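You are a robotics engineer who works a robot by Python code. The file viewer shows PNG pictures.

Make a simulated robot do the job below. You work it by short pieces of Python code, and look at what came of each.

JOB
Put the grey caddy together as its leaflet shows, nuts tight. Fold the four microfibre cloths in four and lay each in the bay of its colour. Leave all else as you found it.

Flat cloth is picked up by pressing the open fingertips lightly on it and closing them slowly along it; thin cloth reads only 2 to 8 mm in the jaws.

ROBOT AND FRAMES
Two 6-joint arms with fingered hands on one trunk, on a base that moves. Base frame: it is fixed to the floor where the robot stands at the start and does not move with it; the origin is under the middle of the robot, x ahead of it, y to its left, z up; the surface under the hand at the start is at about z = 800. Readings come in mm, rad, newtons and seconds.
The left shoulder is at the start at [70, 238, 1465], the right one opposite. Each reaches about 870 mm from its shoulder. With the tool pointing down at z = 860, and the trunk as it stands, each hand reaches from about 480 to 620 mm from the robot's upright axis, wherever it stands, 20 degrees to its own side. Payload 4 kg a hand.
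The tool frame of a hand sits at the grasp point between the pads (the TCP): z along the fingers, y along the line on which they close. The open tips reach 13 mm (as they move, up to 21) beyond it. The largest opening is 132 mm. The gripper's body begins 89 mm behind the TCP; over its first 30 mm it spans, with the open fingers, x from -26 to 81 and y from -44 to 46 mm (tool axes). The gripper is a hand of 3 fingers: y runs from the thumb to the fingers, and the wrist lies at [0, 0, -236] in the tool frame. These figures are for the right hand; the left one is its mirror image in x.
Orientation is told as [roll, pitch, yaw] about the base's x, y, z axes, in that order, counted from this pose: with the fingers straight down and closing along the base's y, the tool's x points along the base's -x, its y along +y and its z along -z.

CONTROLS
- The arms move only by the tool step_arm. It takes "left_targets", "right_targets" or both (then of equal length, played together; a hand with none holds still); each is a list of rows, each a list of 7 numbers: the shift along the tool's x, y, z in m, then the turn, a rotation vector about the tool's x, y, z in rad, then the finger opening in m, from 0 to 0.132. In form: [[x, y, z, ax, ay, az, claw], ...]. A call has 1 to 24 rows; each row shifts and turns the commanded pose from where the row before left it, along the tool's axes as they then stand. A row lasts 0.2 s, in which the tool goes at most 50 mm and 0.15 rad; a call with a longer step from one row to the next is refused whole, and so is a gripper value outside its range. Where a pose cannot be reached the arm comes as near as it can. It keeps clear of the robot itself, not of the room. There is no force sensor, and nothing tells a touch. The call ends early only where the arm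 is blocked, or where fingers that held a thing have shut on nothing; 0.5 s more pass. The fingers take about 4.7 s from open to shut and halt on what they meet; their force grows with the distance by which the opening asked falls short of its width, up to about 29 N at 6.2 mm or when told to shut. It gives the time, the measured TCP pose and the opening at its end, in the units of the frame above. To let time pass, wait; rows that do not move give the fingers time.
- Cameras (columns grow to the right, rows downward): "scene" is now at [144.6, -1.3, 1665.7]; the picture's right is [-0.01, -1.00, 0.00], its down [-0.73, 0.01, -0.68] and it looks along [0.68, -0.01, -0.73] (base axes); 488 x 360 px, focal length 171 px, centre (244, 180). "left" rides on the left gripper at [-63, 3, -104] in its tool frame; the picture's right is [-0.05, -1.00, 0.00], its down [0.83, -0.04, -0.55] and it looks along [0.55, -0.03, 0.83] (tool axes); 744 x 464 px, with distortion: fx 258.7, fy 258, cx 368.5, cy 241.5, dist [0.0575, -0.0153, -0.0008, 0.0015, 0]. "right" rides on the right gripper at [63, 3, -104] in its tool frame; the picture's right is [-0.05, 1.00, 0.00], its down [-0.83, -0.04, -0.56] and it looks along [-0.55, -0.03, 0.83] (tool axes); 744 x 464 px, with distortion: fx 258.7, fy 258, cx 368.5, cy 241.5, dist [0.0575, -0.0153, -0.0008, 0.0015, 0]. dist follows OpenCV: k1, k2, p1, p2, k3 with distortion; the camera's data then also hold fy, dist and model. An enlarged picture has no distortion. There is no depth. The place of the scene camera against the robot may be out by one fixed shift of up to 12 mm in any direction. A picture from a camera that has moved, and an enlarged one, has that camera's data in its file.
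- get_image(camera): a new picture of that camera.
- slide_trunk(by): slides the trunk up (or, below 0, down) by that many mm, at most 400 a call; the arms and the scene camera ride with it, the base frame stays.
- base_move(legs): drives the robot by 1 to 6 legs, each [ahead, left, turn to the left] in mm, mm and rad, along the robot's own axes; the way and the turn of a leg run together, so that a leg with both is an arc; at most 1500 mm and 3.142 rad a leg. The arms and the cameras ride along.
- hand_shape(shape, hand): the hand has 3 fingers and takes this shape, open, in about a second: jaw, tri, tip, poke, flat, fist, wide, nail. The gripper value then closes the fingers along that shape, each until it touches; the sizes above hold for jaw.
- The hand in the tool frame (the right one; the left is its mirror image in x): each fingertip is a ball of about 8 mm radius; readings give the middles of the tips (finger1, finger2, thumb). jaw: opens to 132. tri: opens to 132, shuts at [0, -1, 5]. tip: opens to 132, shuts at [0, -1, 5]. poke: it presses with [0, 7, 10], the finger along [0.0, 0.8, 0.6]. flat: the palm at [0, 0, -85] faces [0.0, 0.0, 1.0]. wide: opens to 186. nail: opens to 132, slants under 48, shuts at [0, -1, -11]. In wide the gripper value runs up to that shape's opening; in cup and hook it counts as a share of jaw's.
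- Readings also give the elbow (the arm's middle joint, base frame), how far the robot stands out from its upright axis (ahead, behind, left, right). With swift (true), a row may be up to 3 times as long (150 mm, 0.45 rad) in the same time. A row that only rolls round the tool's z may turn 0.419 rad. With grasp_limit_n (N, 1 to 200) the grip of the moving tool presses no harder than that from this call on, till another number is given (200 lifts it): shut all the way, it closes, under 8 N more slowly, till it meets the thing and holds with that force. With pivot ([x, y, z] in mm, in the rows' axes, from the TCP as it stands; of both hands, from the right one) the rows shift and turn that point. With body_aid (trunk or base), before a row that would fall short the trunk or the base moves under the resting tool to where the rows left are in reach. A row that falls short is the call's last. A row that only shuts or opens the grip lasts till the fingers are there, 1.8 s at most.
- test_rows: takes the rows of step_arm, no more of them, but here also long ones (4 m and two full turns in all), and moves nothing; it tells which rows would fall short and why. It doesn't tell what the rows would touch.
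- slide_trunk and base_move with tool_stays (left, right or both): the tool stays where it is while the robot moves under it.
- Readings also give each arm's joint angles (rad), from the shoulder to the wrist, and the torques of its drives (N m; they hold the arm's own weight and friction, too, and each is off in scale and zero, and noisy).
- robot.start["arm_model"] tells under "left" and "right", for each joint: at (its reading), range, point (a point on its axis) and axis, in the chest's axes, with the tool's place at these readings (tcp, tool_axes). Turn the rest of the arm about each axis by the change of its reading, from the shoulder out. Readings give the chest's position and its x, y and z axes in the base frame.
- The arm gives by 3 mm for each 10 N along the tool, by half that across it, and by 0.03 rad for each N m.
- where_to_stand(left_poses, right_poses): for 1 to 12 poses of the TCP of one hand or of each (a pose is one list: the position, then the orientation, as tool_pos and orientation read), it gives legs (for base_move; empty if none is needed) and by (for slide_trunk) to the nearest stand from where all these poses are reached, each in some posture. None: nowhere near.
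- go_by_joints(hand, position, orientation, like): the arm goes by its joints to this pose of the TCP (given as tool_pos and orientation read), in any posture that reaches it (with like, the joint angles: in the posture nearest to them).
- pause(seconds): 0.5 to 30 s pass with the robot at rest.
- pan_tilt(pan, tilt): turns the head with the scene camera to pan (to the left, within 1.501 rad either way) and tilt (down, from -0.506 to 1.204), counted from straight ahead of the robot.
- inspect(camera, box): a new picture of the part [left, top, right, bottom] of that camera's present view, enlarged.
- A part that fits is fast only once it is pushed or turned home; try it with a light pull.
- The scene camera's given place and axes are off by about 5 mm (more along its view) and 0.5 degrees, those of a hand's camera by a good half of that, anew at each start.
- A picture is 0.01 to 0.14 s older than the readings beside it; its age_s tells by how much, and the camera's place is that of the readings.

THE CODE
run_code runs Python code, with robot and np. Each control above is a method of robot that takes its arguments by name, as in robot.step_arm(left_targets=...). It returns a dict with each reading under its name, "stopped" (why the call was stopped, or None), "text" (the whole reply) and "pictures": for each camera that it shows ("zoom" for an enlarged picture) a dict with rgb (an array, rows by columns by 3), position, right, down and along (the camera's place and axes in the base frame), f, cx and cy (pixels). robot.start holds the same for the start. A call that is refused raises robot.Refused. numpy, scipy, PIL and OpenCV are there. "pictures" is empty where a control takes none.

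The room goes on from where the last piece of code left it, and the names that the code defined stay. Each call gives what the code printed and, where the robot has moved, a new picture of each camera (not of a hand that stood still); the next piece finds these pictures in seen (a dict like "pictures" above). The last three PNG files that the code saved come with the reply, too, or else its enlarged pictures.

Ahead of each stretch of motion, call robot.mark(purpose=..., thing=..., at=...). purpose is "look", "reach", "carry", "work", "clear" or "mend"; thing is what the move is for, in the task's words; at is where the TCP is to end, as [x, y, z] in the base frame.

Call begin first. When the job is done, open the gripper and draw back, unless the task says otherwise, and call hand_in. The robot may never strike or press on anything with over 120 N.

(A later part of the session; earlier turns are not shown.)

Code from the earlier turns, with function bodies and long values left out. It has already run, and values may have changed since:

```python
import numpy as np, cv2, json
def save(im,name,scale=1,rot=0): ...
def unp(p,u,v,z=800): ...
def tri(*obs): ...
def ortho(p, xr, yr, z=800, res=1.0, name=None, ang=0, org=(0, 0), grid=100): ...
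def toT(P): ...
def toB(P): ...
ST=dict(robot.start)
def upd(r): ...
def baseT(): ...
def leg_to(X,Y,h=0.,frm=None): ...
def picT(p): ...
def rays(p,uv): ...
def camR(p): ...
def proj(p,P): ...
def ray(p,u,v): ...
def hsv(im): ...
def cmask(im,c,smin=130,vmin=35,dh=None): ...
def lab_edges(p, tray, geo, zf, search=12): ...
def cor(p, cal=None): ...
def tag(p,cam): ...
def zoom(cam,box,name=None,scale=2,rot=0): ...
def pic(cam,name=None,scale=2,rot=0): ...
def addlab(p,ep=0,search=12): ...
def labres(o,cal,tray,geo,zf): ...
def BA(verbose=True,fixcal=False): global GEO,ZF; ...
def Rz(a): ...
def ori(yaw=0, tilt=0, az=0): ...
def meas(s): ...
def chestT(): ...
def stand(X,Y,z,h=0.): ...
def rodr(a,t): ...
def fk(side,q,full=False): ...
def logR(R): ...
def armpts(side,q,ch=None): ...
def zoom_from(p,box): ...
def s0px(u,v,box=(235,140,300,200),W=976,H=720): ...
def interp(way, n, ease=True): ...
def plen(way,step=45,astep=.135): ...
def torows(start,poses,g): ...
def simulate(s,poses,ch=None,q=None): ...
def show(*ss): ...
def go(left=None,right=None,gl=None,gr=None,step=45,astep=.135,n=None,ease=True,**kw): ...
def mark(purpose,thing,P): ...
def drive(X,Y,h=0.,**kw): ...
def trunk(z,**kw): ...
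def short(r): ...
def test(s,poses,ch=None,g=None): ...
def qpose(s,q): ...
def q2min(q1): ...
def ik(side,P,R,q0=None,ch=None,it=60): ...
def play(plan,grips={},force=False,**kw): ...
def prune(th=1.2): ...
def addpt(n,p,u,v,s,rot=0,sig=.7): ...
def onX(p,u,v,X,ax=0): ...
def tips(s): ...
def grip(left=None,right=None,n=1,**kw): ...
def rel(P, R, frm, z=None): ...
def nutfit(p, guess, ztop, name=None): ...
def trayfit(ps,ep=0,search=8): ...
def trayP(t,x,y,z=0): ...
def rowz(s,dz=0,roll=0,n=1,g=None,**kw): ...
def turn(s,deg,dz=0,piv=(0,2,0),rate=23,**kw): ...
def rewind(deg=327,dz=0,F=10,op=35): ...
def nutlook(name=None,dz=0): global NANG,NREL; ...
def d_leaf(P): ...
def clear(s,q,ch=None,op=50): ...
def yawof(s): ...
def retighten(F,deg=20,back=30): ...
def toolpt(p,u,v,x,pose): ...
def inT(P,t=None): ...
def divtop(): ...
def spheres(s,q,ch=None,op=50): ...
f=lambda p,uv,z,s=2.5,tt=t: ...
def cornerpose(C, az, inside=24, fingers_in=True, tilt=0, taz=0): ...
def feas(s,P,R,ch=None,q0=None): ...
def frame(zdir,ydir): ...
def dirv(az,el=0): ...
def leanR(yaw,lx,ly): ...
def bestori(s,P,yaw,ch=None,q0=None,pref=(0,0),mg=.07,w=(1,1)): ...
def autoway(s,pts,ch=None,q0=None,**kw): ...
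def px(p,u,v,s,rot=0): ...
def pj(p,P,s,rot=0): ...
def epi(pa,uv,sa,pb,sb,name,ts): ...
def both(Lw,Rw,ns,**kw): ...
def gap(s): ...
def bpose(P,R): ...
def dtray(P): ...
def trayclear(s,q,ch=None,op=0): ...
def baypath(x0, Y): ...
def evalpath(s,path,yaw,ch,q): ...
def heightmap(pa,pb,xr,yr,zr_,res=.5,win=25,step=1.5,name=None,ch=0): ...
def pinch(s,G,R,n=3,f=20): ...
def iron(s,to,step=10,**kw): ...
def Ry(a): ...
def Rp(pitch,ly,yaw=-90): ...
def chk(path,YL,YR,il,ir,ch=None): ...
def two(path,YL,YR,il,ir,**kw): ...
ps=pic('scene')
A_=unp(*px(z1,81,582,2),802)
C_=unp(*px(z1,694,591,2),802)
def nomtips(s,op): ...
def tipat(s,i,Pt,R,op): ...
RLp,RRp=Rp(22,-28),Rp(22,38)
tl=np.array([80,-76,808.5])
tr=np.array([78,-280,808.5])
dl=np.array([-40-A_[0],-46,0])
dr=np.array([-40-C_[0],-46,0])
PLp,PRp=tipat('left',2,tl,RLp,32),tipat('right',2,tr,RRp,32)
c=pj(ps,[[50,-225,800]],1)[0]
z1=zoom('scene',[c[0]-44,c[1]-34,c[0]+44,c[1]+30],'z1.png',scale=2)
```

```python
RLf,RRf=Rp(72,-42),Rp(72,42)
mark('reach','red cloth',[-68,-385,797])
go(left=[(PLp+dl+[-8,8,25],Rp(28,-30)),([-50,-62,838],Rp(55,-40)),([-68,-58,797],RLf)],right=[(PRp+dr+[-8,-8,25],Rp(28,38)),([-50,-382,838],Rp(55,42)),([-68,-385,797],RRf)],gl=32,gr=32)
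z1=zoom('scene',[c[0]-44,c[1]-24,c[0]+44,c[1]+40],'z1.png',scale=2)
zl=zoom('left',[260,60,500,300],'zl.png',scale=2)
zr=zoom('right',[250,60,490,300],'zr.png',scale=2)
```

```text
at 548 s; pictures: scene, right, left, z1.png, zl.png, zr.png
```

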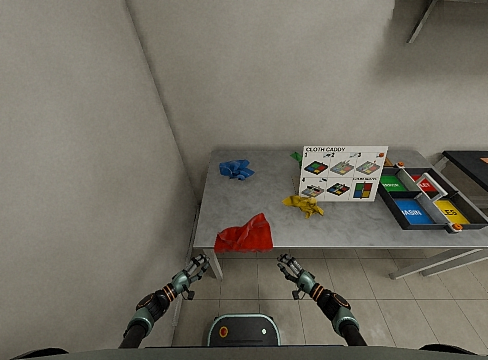

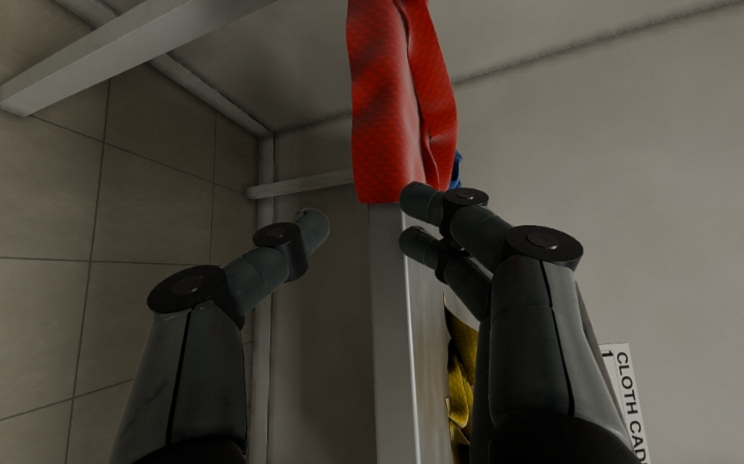

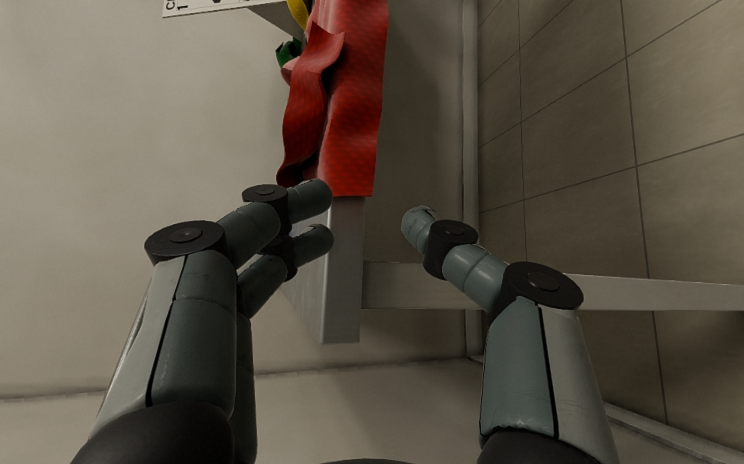

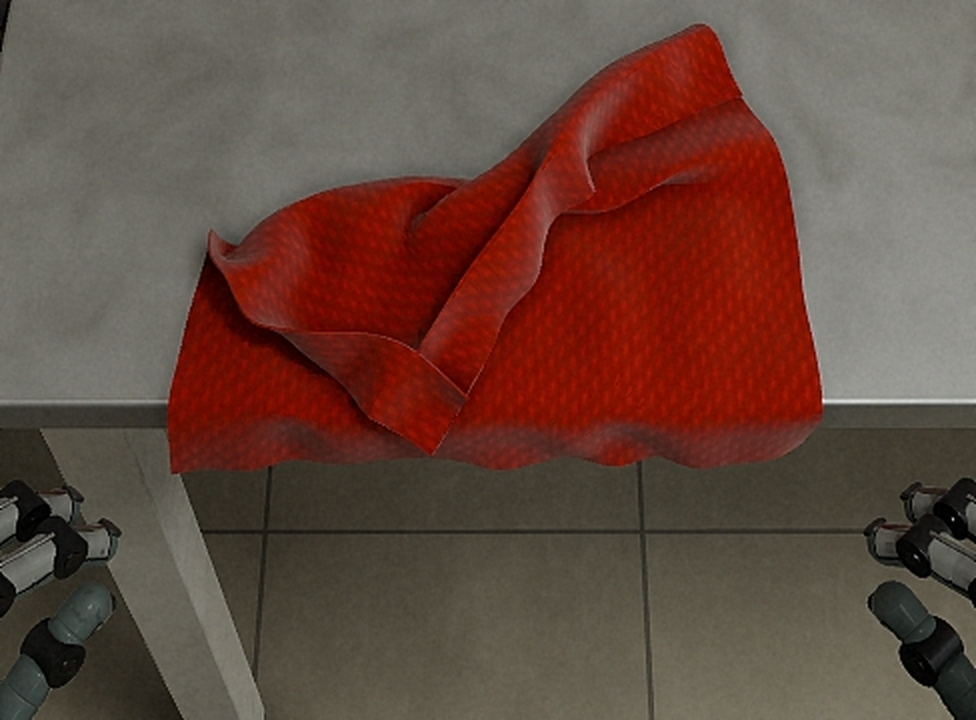

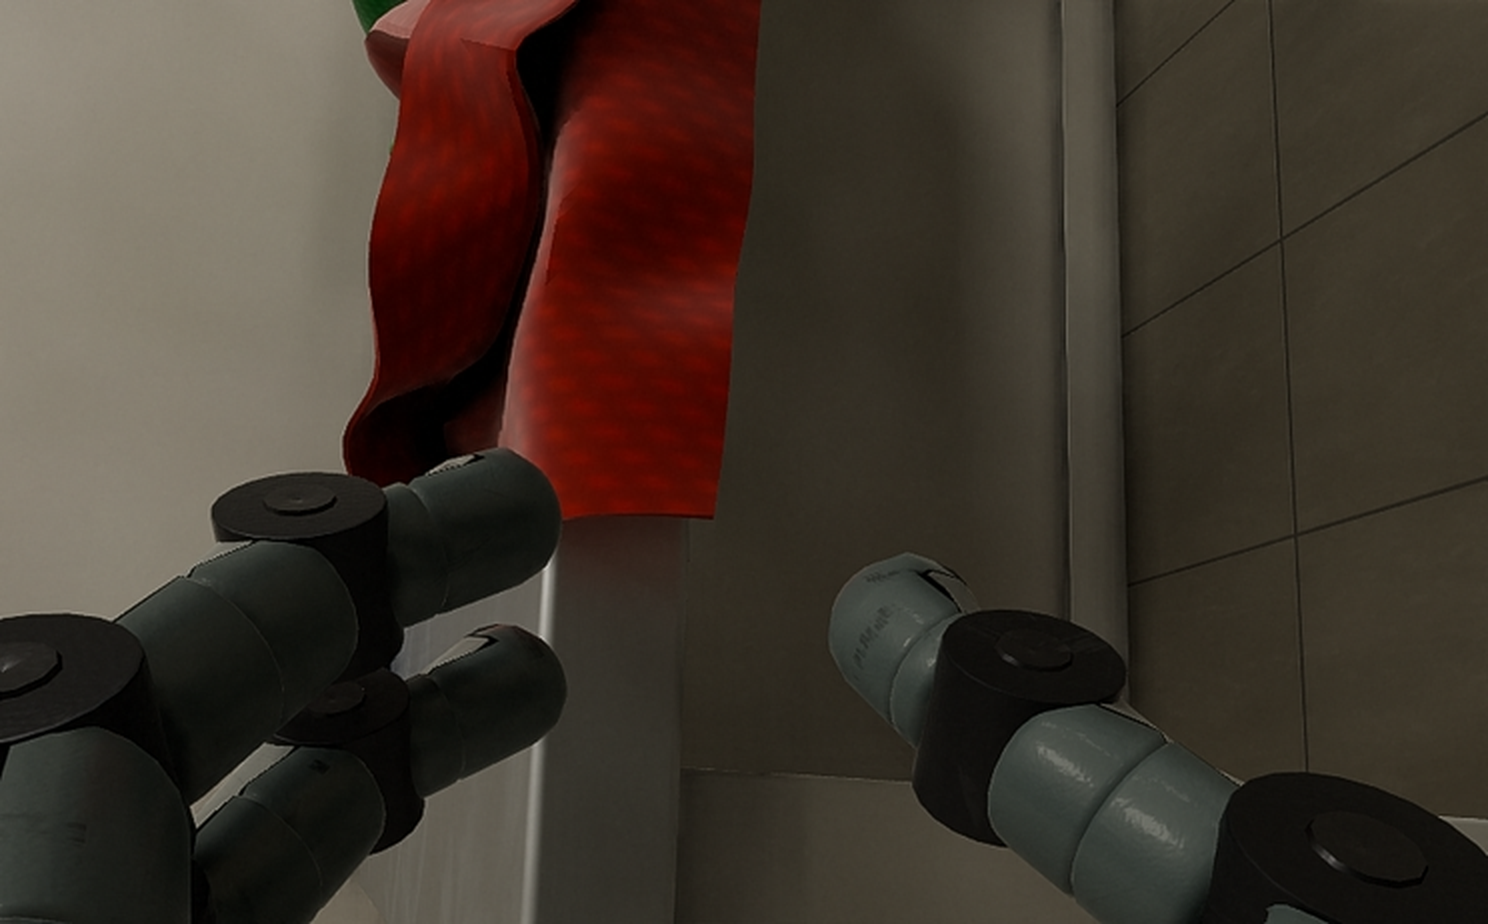

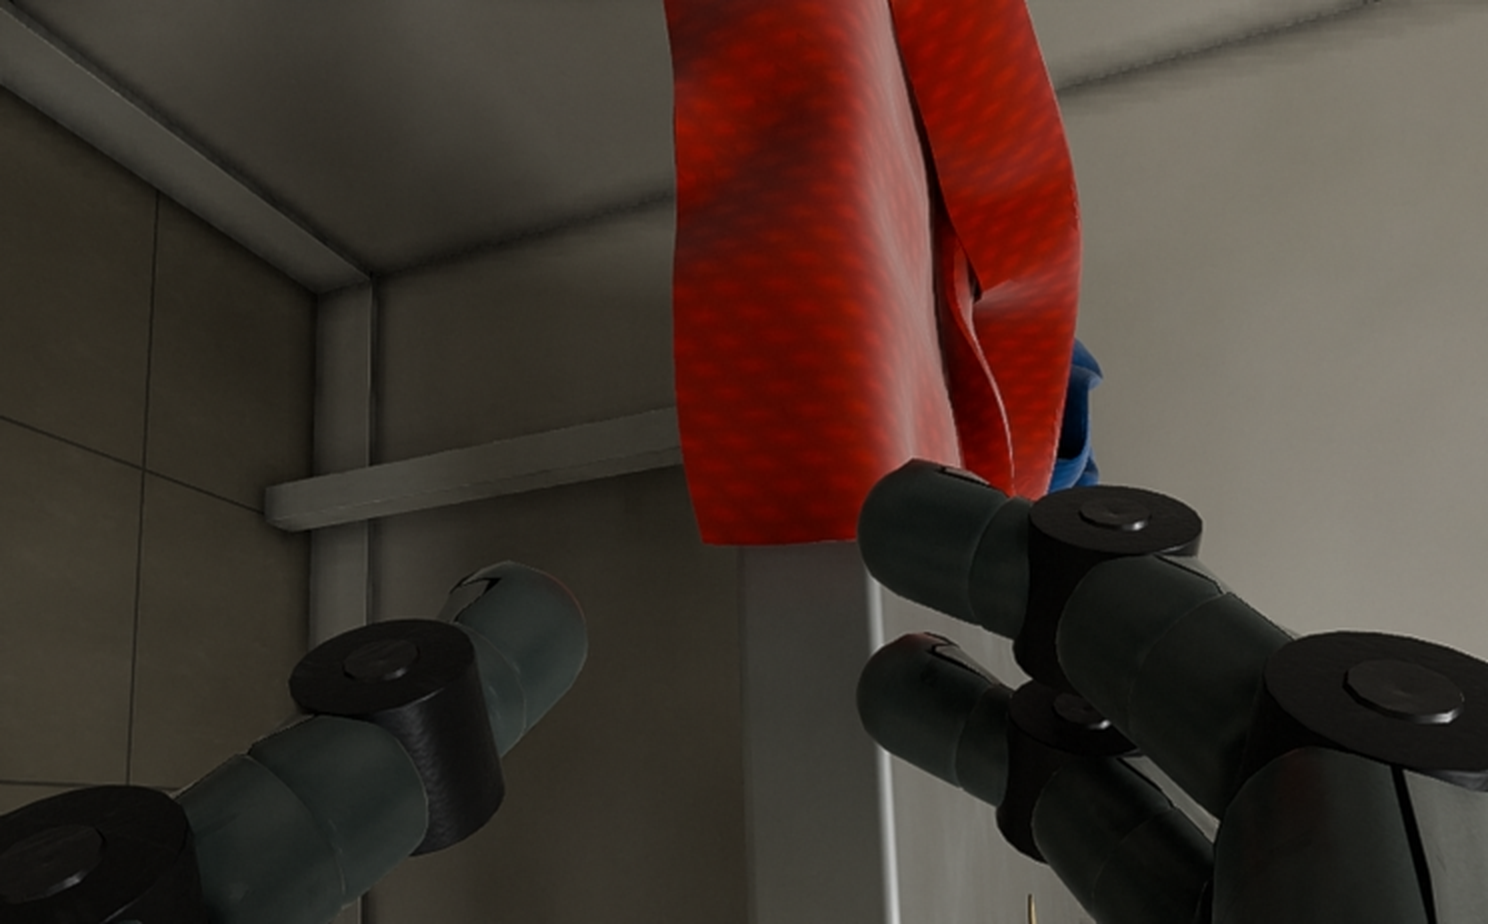

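```python
print('A',tri(px(z1,173,472,2),px(zl,713,518,2)))
for uv in[(795,450),(780,458),(810,440)]: print('C',tri(px(z1,*uv,2),px(zr,704,544,2)))
def unpx(p,u,v,X):
    o,d=ray(p,u,v);return o+d*(X-o[0])/d[0]
print('slab',[unpx(*px(zl,u,700,2),-8) for u in(545,682)],[unpx(*px(zr,u,700,2),-8) for u in(884,748)])
o,d=ray(*px(zr,704,544,2));print([np.round(o+d*(X-o[0])/d[0],1) for X in(-20,-15,-10,-5)])
```

```text
A (array([-24.8, -88.4, 775.3]), [1.4, 1.4])
C (array([ -12.9, -352.4,  767.2]), [2.3, 2.3])
C (array([ -14.1, -349.1,  766.2]), [5.9, 5.9])
C (array([ -10.9, -355.5,  768.1]), [1.5, 1.5])
slab [array([ -8. , -56.4, 799.1]), array([ -8. , -58.4, 774.3])] [array([  -8. , -385.7,  798.9]), array([  -8. , -383.5,  773.8])]
[array([ -20., -357.,  771.]), array([ -15. , -355.4,  769. ]), array([ -10. , -353.7,  767. ]), array([  -5. , -352.1,  765. ])]
at 548 s; pictures: none, as the robot has not moved
```

```python
op=42
tR=[(-30,-378,760),(-3,-366,761),(-1,-342,762),(-12,-341,762.5),(-19,-341,767),(-20,-342,778),(-22,-342,787)]
tL=[(-36,-70,760),(-12,-80,760),(-10,-99,761),(-14,-100,762),(-19,-100,767),(-20,-100,778),(-21,-100,787)]
for s,t,R in(('left',tL,RLf),('right',tR,RRf)):
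    print(s,[round(feas(s,tipat(s,2,p,R,op),R)[0],2) for p in t],np.round(tipat(s,2,t[2],R,op)+nomtips(s,op)@R.T,1).tolist())
mark('reach','red cloth',tipat('right',2,tR[-1],RRf,op))
go(left=[(tipat('left',2,p,RLf,op),RLf) for p in tL[:3]],right=[(tipat('right',2,p,RRf,op),RRf) for p in tR[:3]],gl=op,gr=op,step=18)
print(tips('left')[2],tips('right')[2])
zl=zoom('left',[280,120,480,280],'zl.png',scale=2)
zr=zoom('right',[260,120,460,280],'zr.png',scale=2)
```

```text
left [0.31, 0.29, 0.26, 0.25, 0.26, 0.26, 0.26] [[1.5, -108.6, 819.8], [16.7, -90.8, 814.9], [-10.0, -99.0, 761.0]]
right [0.31, 0.29, 0.24, 0.24, 0.24, 0.25, 0.25] [[10.5, -332.4, 820.8], [25.7, -350.2, 815.9], [-1.0, -342.0, 762.0]]
[-10.8 -99.3 760.6] [  -0.8 -340.8  761.4]
at 550 s; pictures: scene, right, left, zl.png, zr.png
```

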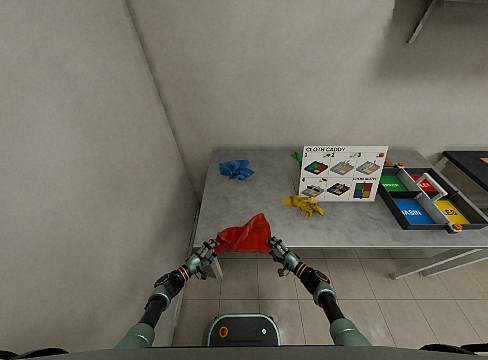

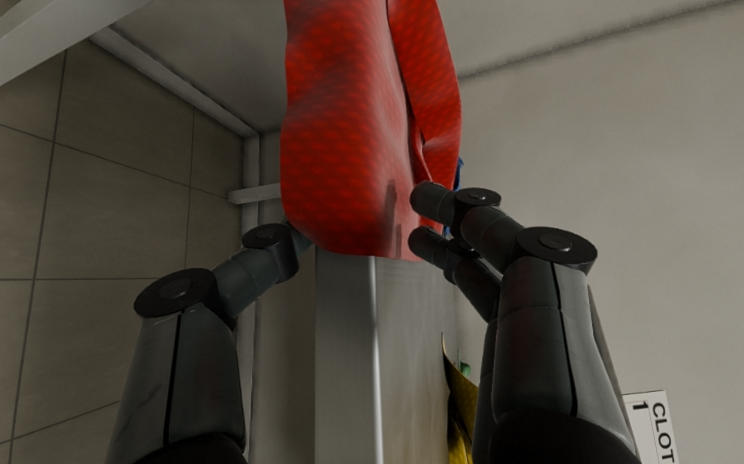

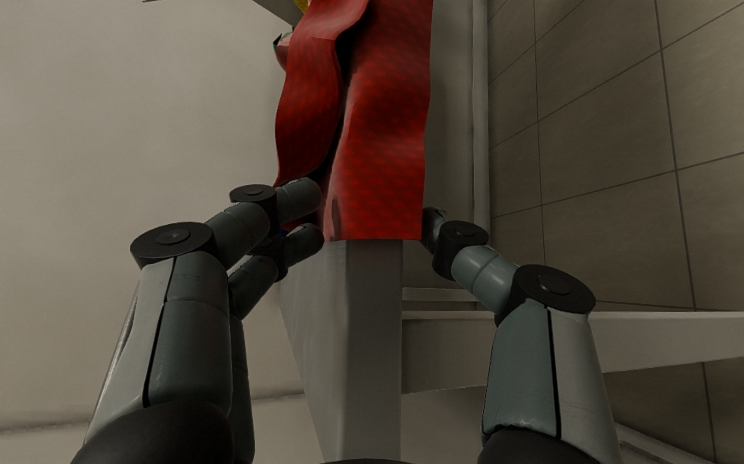

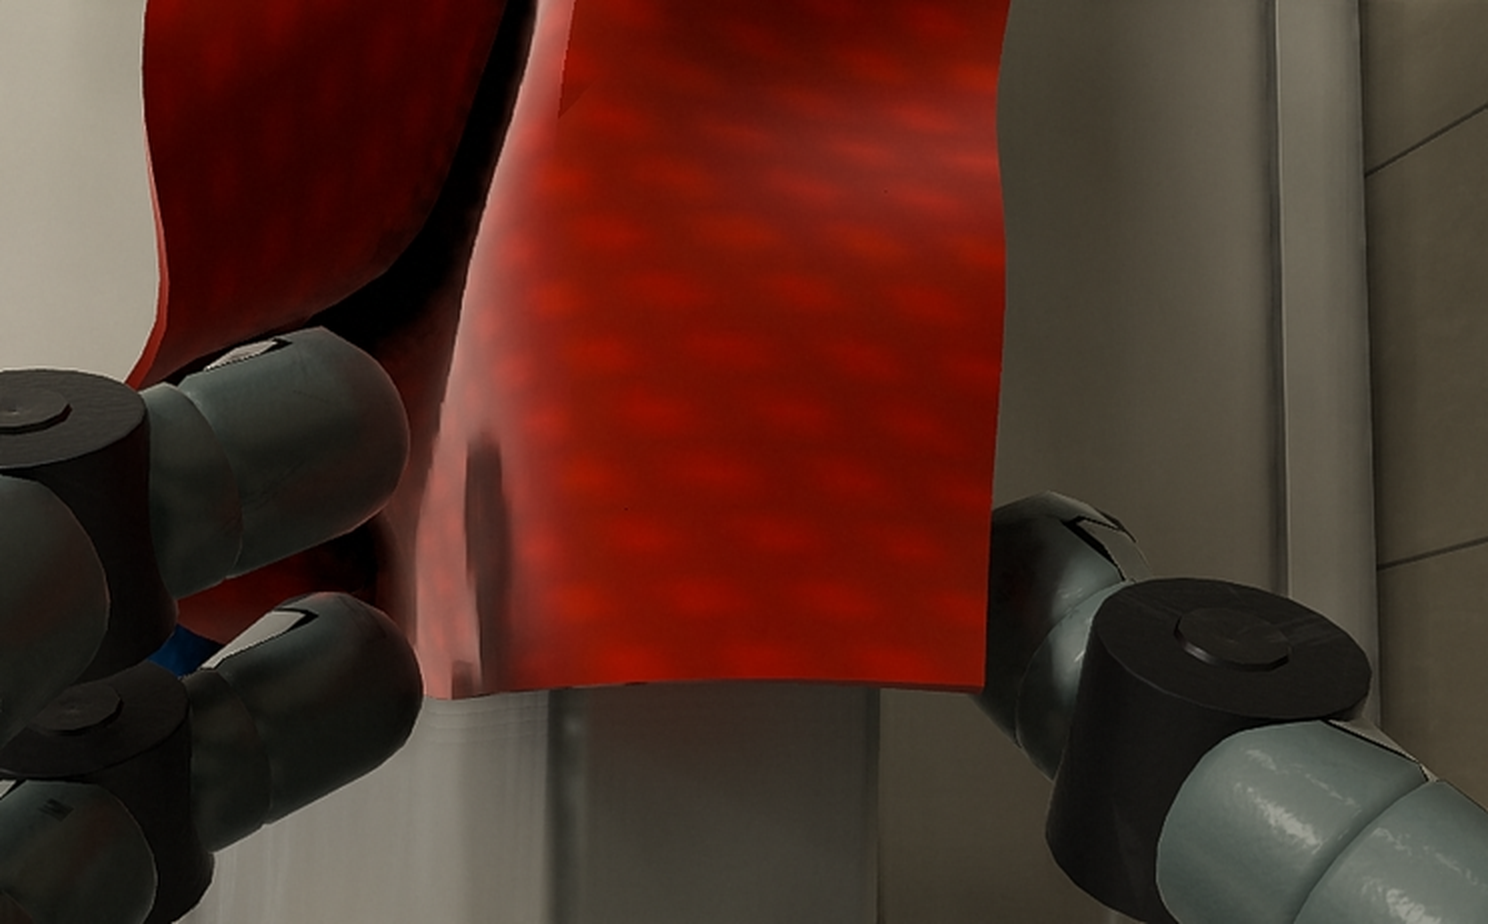

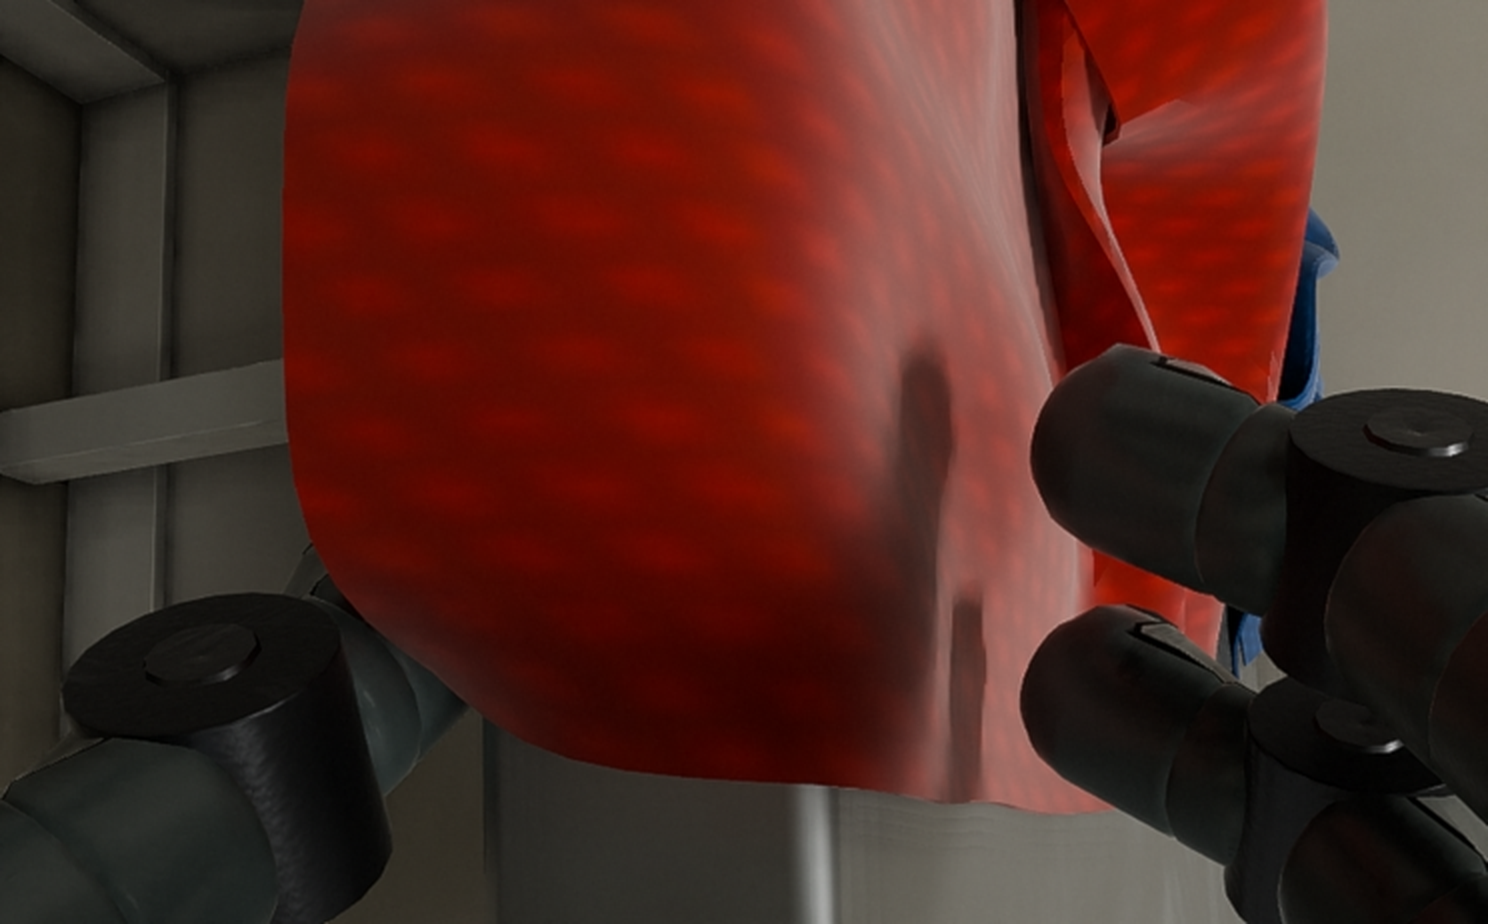

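```python
go(left=[(tipat('left',2,p,RLf,op),RLf) for p in tL[3:]],right=[(tipat('right',2,p,RRf,op),RRf) for p in [(-14,-341,761.5),(-20,-341,766),(-22,-341,778),(-23,-341,787)]],step=9)
print(tips('left')[2],tips('right')[2])
zl=zoom('left',[280,120,480,280],'zl.png',scale=2)
zr=zoom('right',[260,120,460,280],'zr.png',scale=2)
z1=zoom('scene',[c[0]-44,c[1]-24,c[0]+44,c[1]+40],'z1.png',scale=2)
```

```text
[ -21.5 -100.2  786.3] [ -22.9 -341.3  787.3]
at 551 s; pictures: scene, right, left, zl.png, zr.png, z1.png
```

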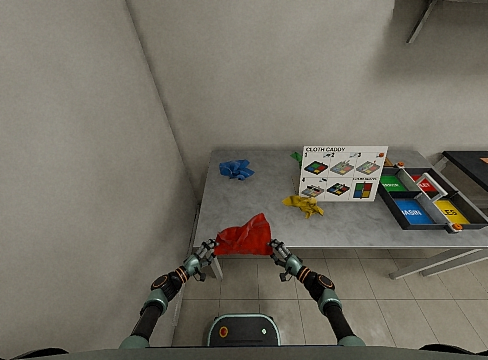

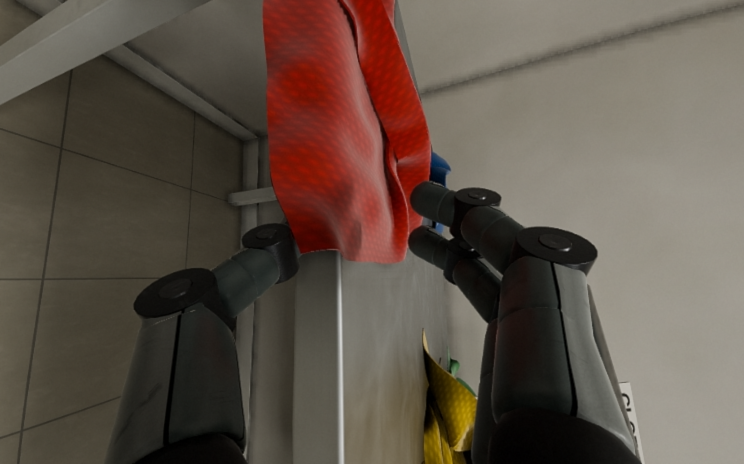

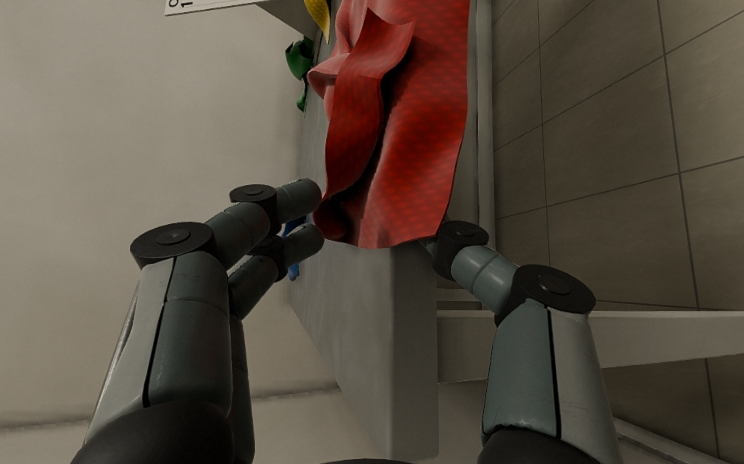

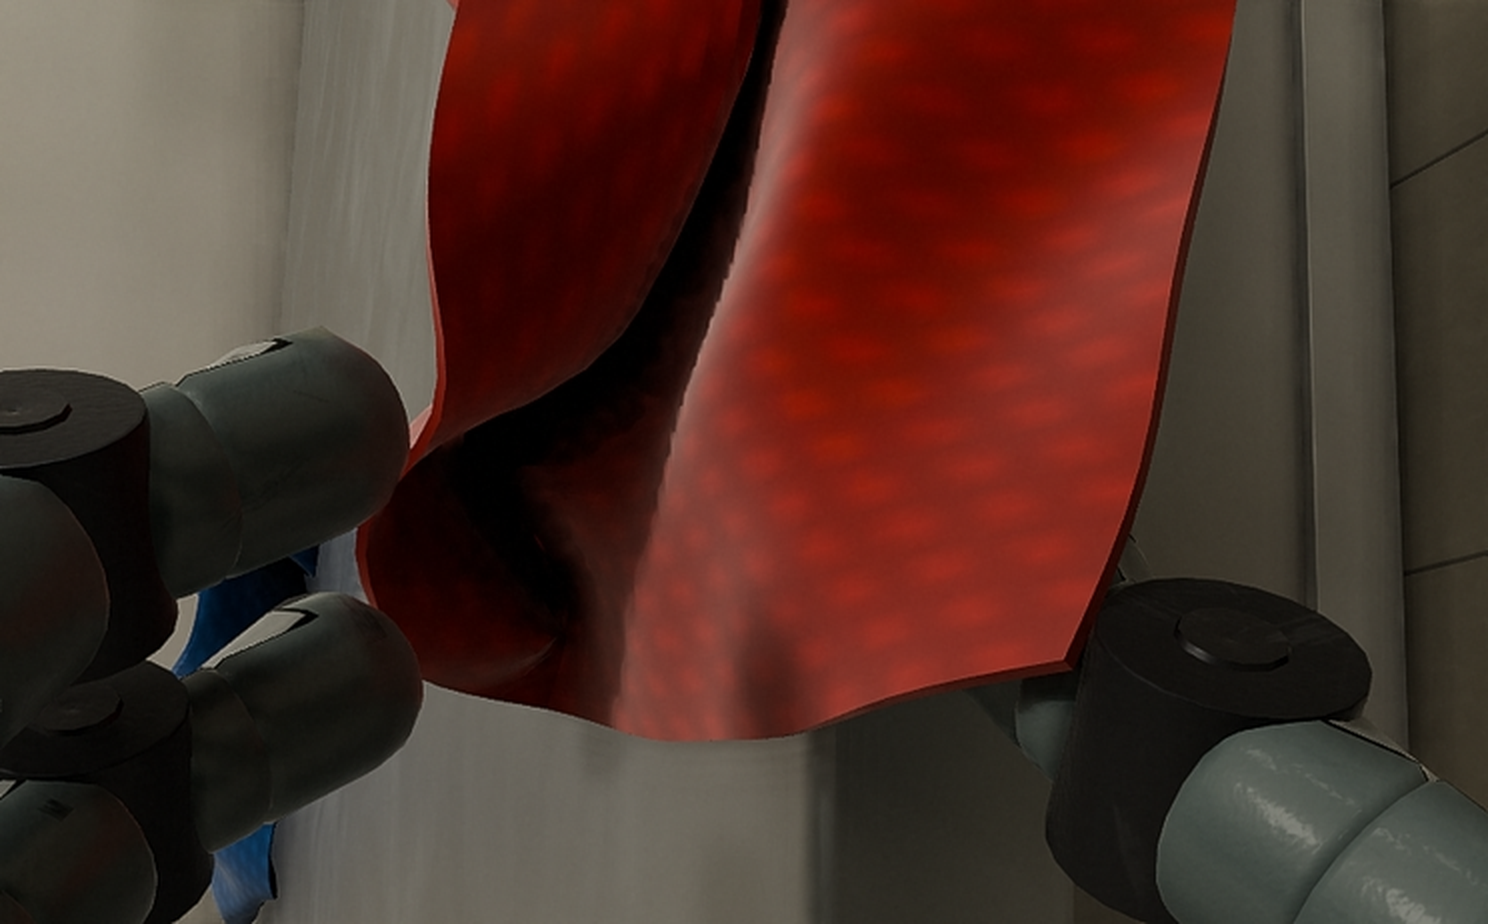

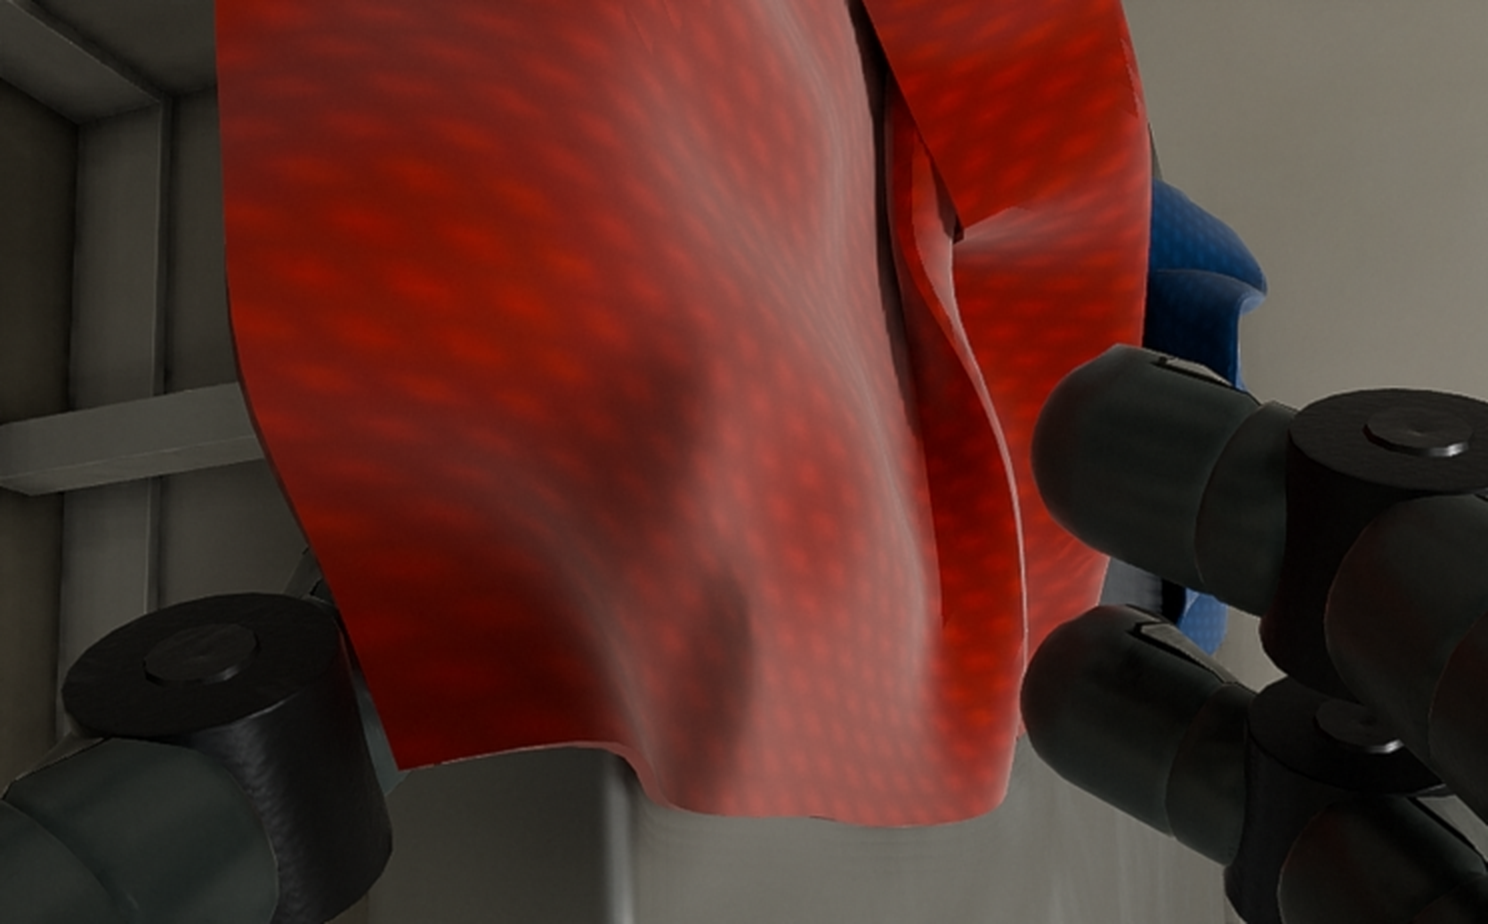

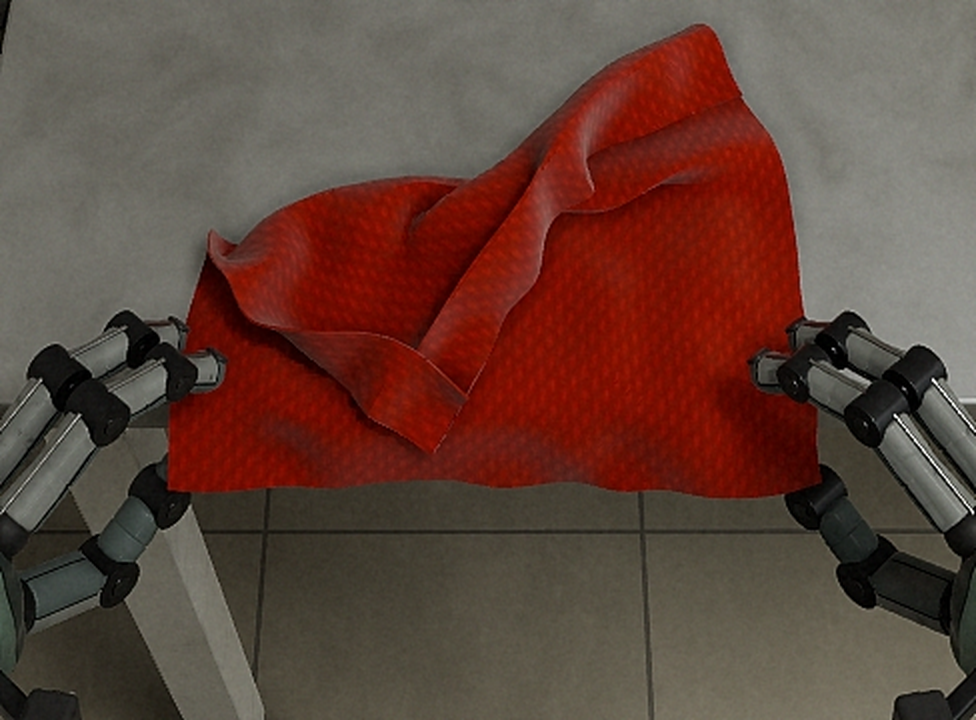

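```python
print('A',tri(px(z1,167,489,2),px(zl,1070,668,2)),'C',tri(px(z1,819,482,2),px(zr,398,768,2)))
mark('reach','red cloth',meas('right')[0]+[-9,0,-6])
PL0,PR0=meas('left')[0],meas('right')[0]
go(left=[(PL0+[-8,0,-6],RLf)],right=[(PR0+[-9,0,-6],RRf)],n=6,gl=np.linspace(36,12,6),gr=np.linspace(36,12,6),ease=False)
grip(left=0,right=0,grasp_limit_n=12)
print(gap('left'),gap('right'));show()
zl=zoom('left',[280,120,480,280],'zl.png',scale=2)
zr=zoom('right',[260,120,460,280],'zr.png',scale=2)
z1=zoom('scene',[c[0]-44,c[1]-24,c[0]+44,c[1]+40],'z1.png',scale=2)
```

```text
A (array([-38.8, -90.8, 796. ]), [0.6, 0.6]) C (array([ -36.5, -354.5,  795.8]), [0.3, 0.3])
[14.1 12.8  5.4] [17.1 14.9 10.2]
left [-22.2 -97.7 810.2] rpy [  76.7  -12.1 -130.3] grip 0.0 q [-0.24, 0.1, 1.14, 2.02, -0.84, -2.06]
right [ -25.4 -343.9  810.5] rpy [ 76.7  12.2 -49.7] grip 0.0 q [-0.26, 0.08, 1.16, 2.02, -0.83, -2.07]
at 555 s; pictures: scene, right, left, zl.png, zr.png, z1.png
```

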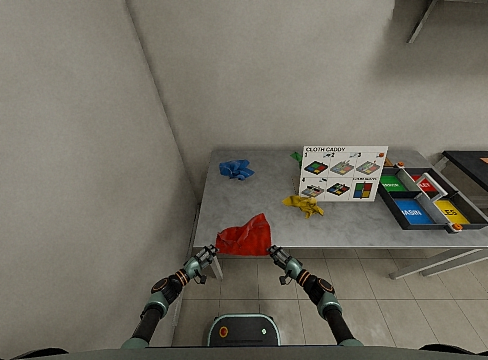

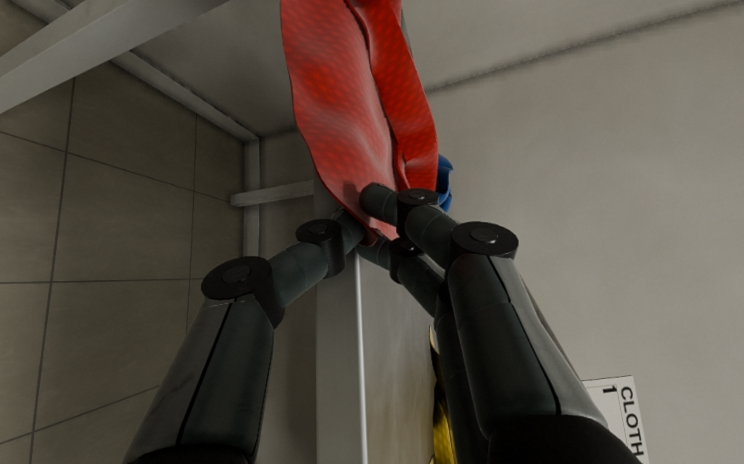

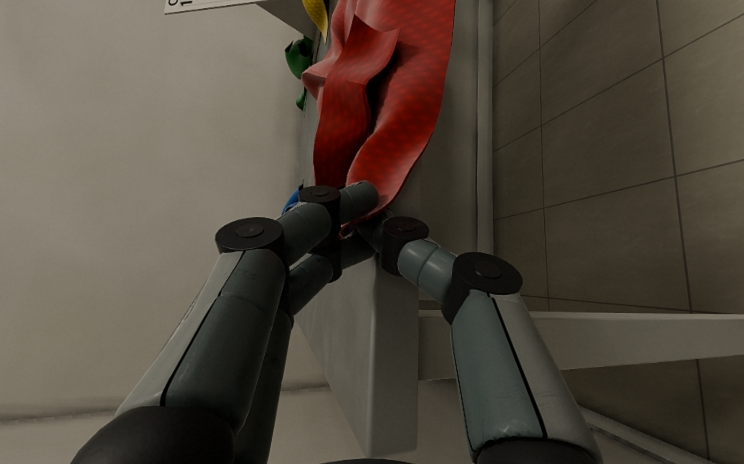

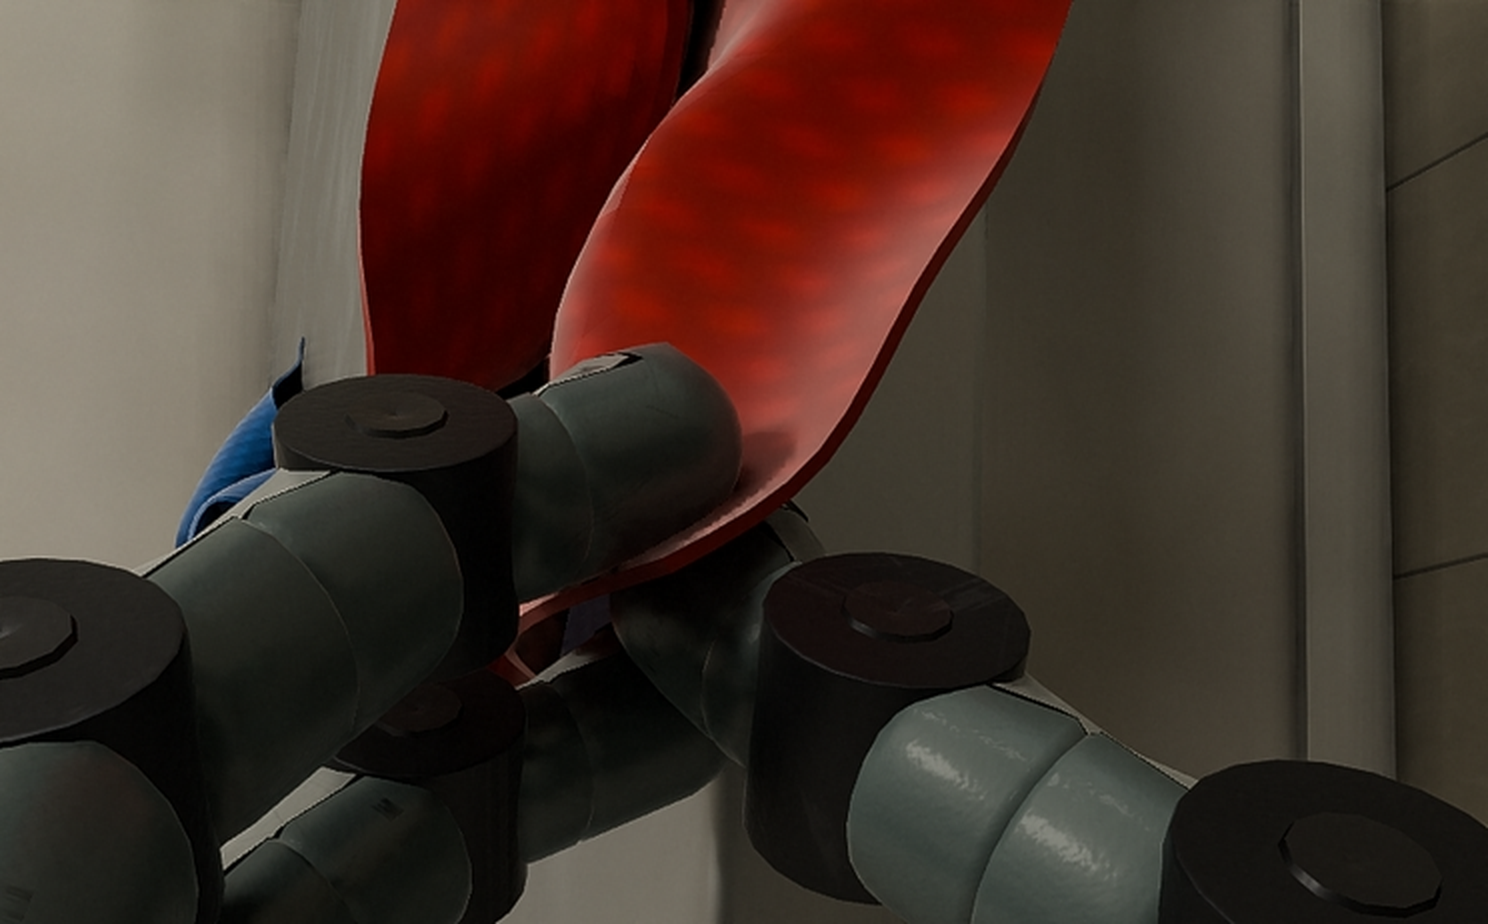

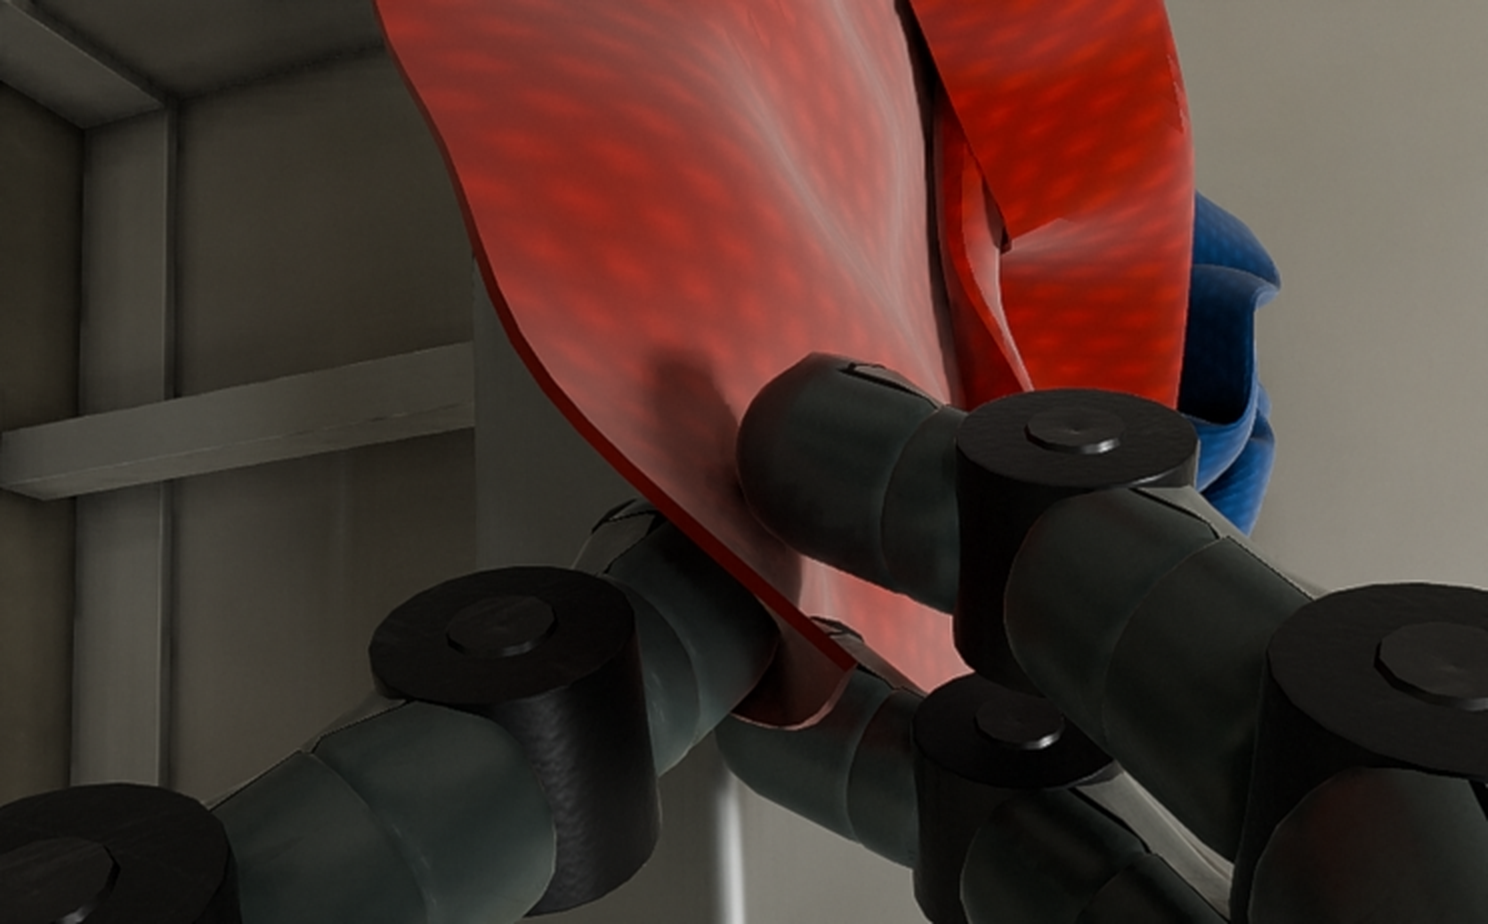

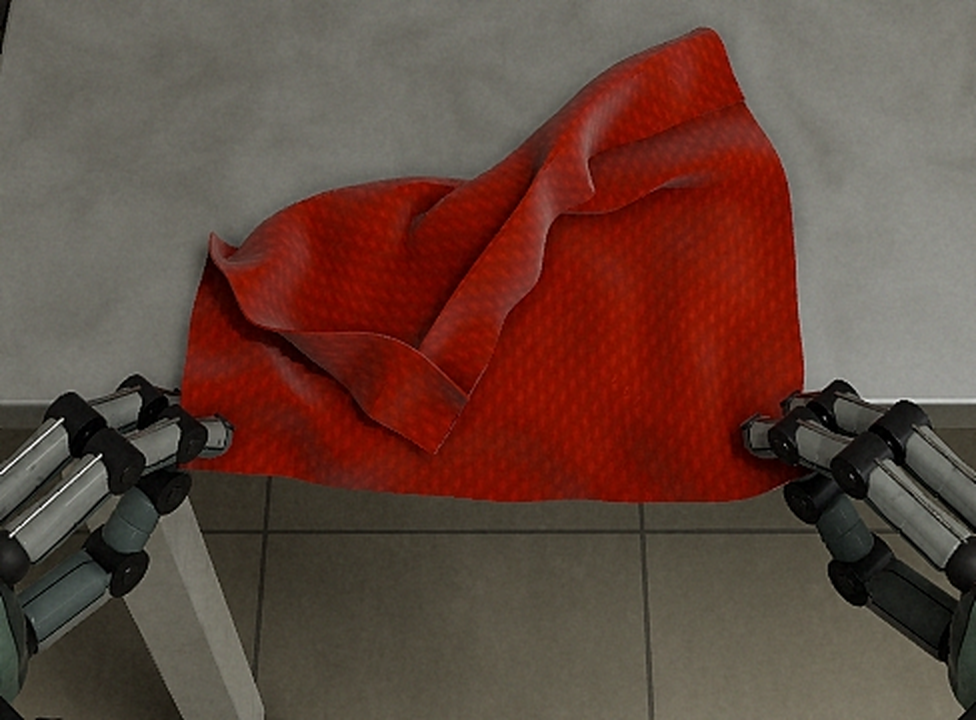

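```python
path=[(-22,812,72),(-5,900,55),(0,1000,35),(-10,1075,20),(-50,1060,15),(-55,1000,15),(0,985,15),(70,975,20),(130,960,25),(180,935,30),(140,915,35),(90,875,45),(45,838,55),(15,826,60)]
b=baseT()
for X,z in[(b[0],1400),(b[0],1440),(-490,1400),(-490,1420),(-520,1400)]:
    print(X,z);chk(path,-99,-345,-42,42,stand(X,b[1]+4,z,0))
```

```text
-441.16232215328137 1400
left [0.26, 0.31, 0.39, 0.33, 0.27, 0.39, 0.35, 0.31, 0.28, 0.28, 0.27, 0.28, 0.27, 0.27]
right [0.25, 0.3, 0.38, 0.33, 0.27, 0.39, 0.34, 0.3, 0.27, 0.28, 0.26, 0.27, 0.26, 0.26]
-441.16232215328137 1440
left [0.25, 0.29, 0.36, 0.41, 0.35, 0.38, 0.33, 0.29, 0.27, 0.28, 0.26, 0.26, 0.26, 0.25]
right [0.24, 0.28, 0.35, 0.39, 0.35, 0.37, 0.32, 0.29, 0.26, 0.28, 0.25, 0.26, 0.25, 0.25]
-490 1400
left [0.25, 0.3, 0.35, 0.33, 0.3, 0.37, 0.32, 0.29, 0.3, 0.33, 0.28, 0.26, 0.26, 0.26]
right [0.25, 0.29, 0.34, 0.33, 0.3, 0.35, 0.31, 0.28, 0.29, 0.32, 0.27, 0.25, 0.25, 0.25]
-490 1420
left [0.25, 0.29, 0.34, 0.37, 0.34, 0.36, 0.31, 0.28, 0.29, 0.33, 0.28, 0.26, 0.25, 0.25]
right [0.24, 0.28, 0.33, 0.35, 0.33, 0.34, 0.3, 0.27, 0.29, 0.32, 0.27, 0.25, 0.25, 0.25]
-520 1400
left [0.25, 0.29, 0.33, 0.33, 0.29, 0.34, 0.3, 0.29, 0.32, 0.37, 0.31, 0.25, 0.25, 0.25]
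right [0.24, 0.28, 0.32, 0.32, 0.28, 0.33, 0.29, 0.29, 0.31, 0.36, 0.3, 0.25, 0.25, 0.25]
at 555 s; pictures: none, as the robot has not moved
```

```python
mark('work','red cloth',[-50,-345,1060])
grip(left=0,right=0,grasp_limit_n=20)
two([(-10,880,58),(0,1000,35),(-10,1075,20),(-50,1065,15)],-98,-345,-42,42,step=36)
print(gap('left'),gap('right'))
z1=zoom('scene',[185,165,305,275],'z1.png',scale=2)
```

```text
[13.9 11.6  2.4] [16.5 14.2  9.2]
at 559 s; pictures: scene, right, left, z1.png
```

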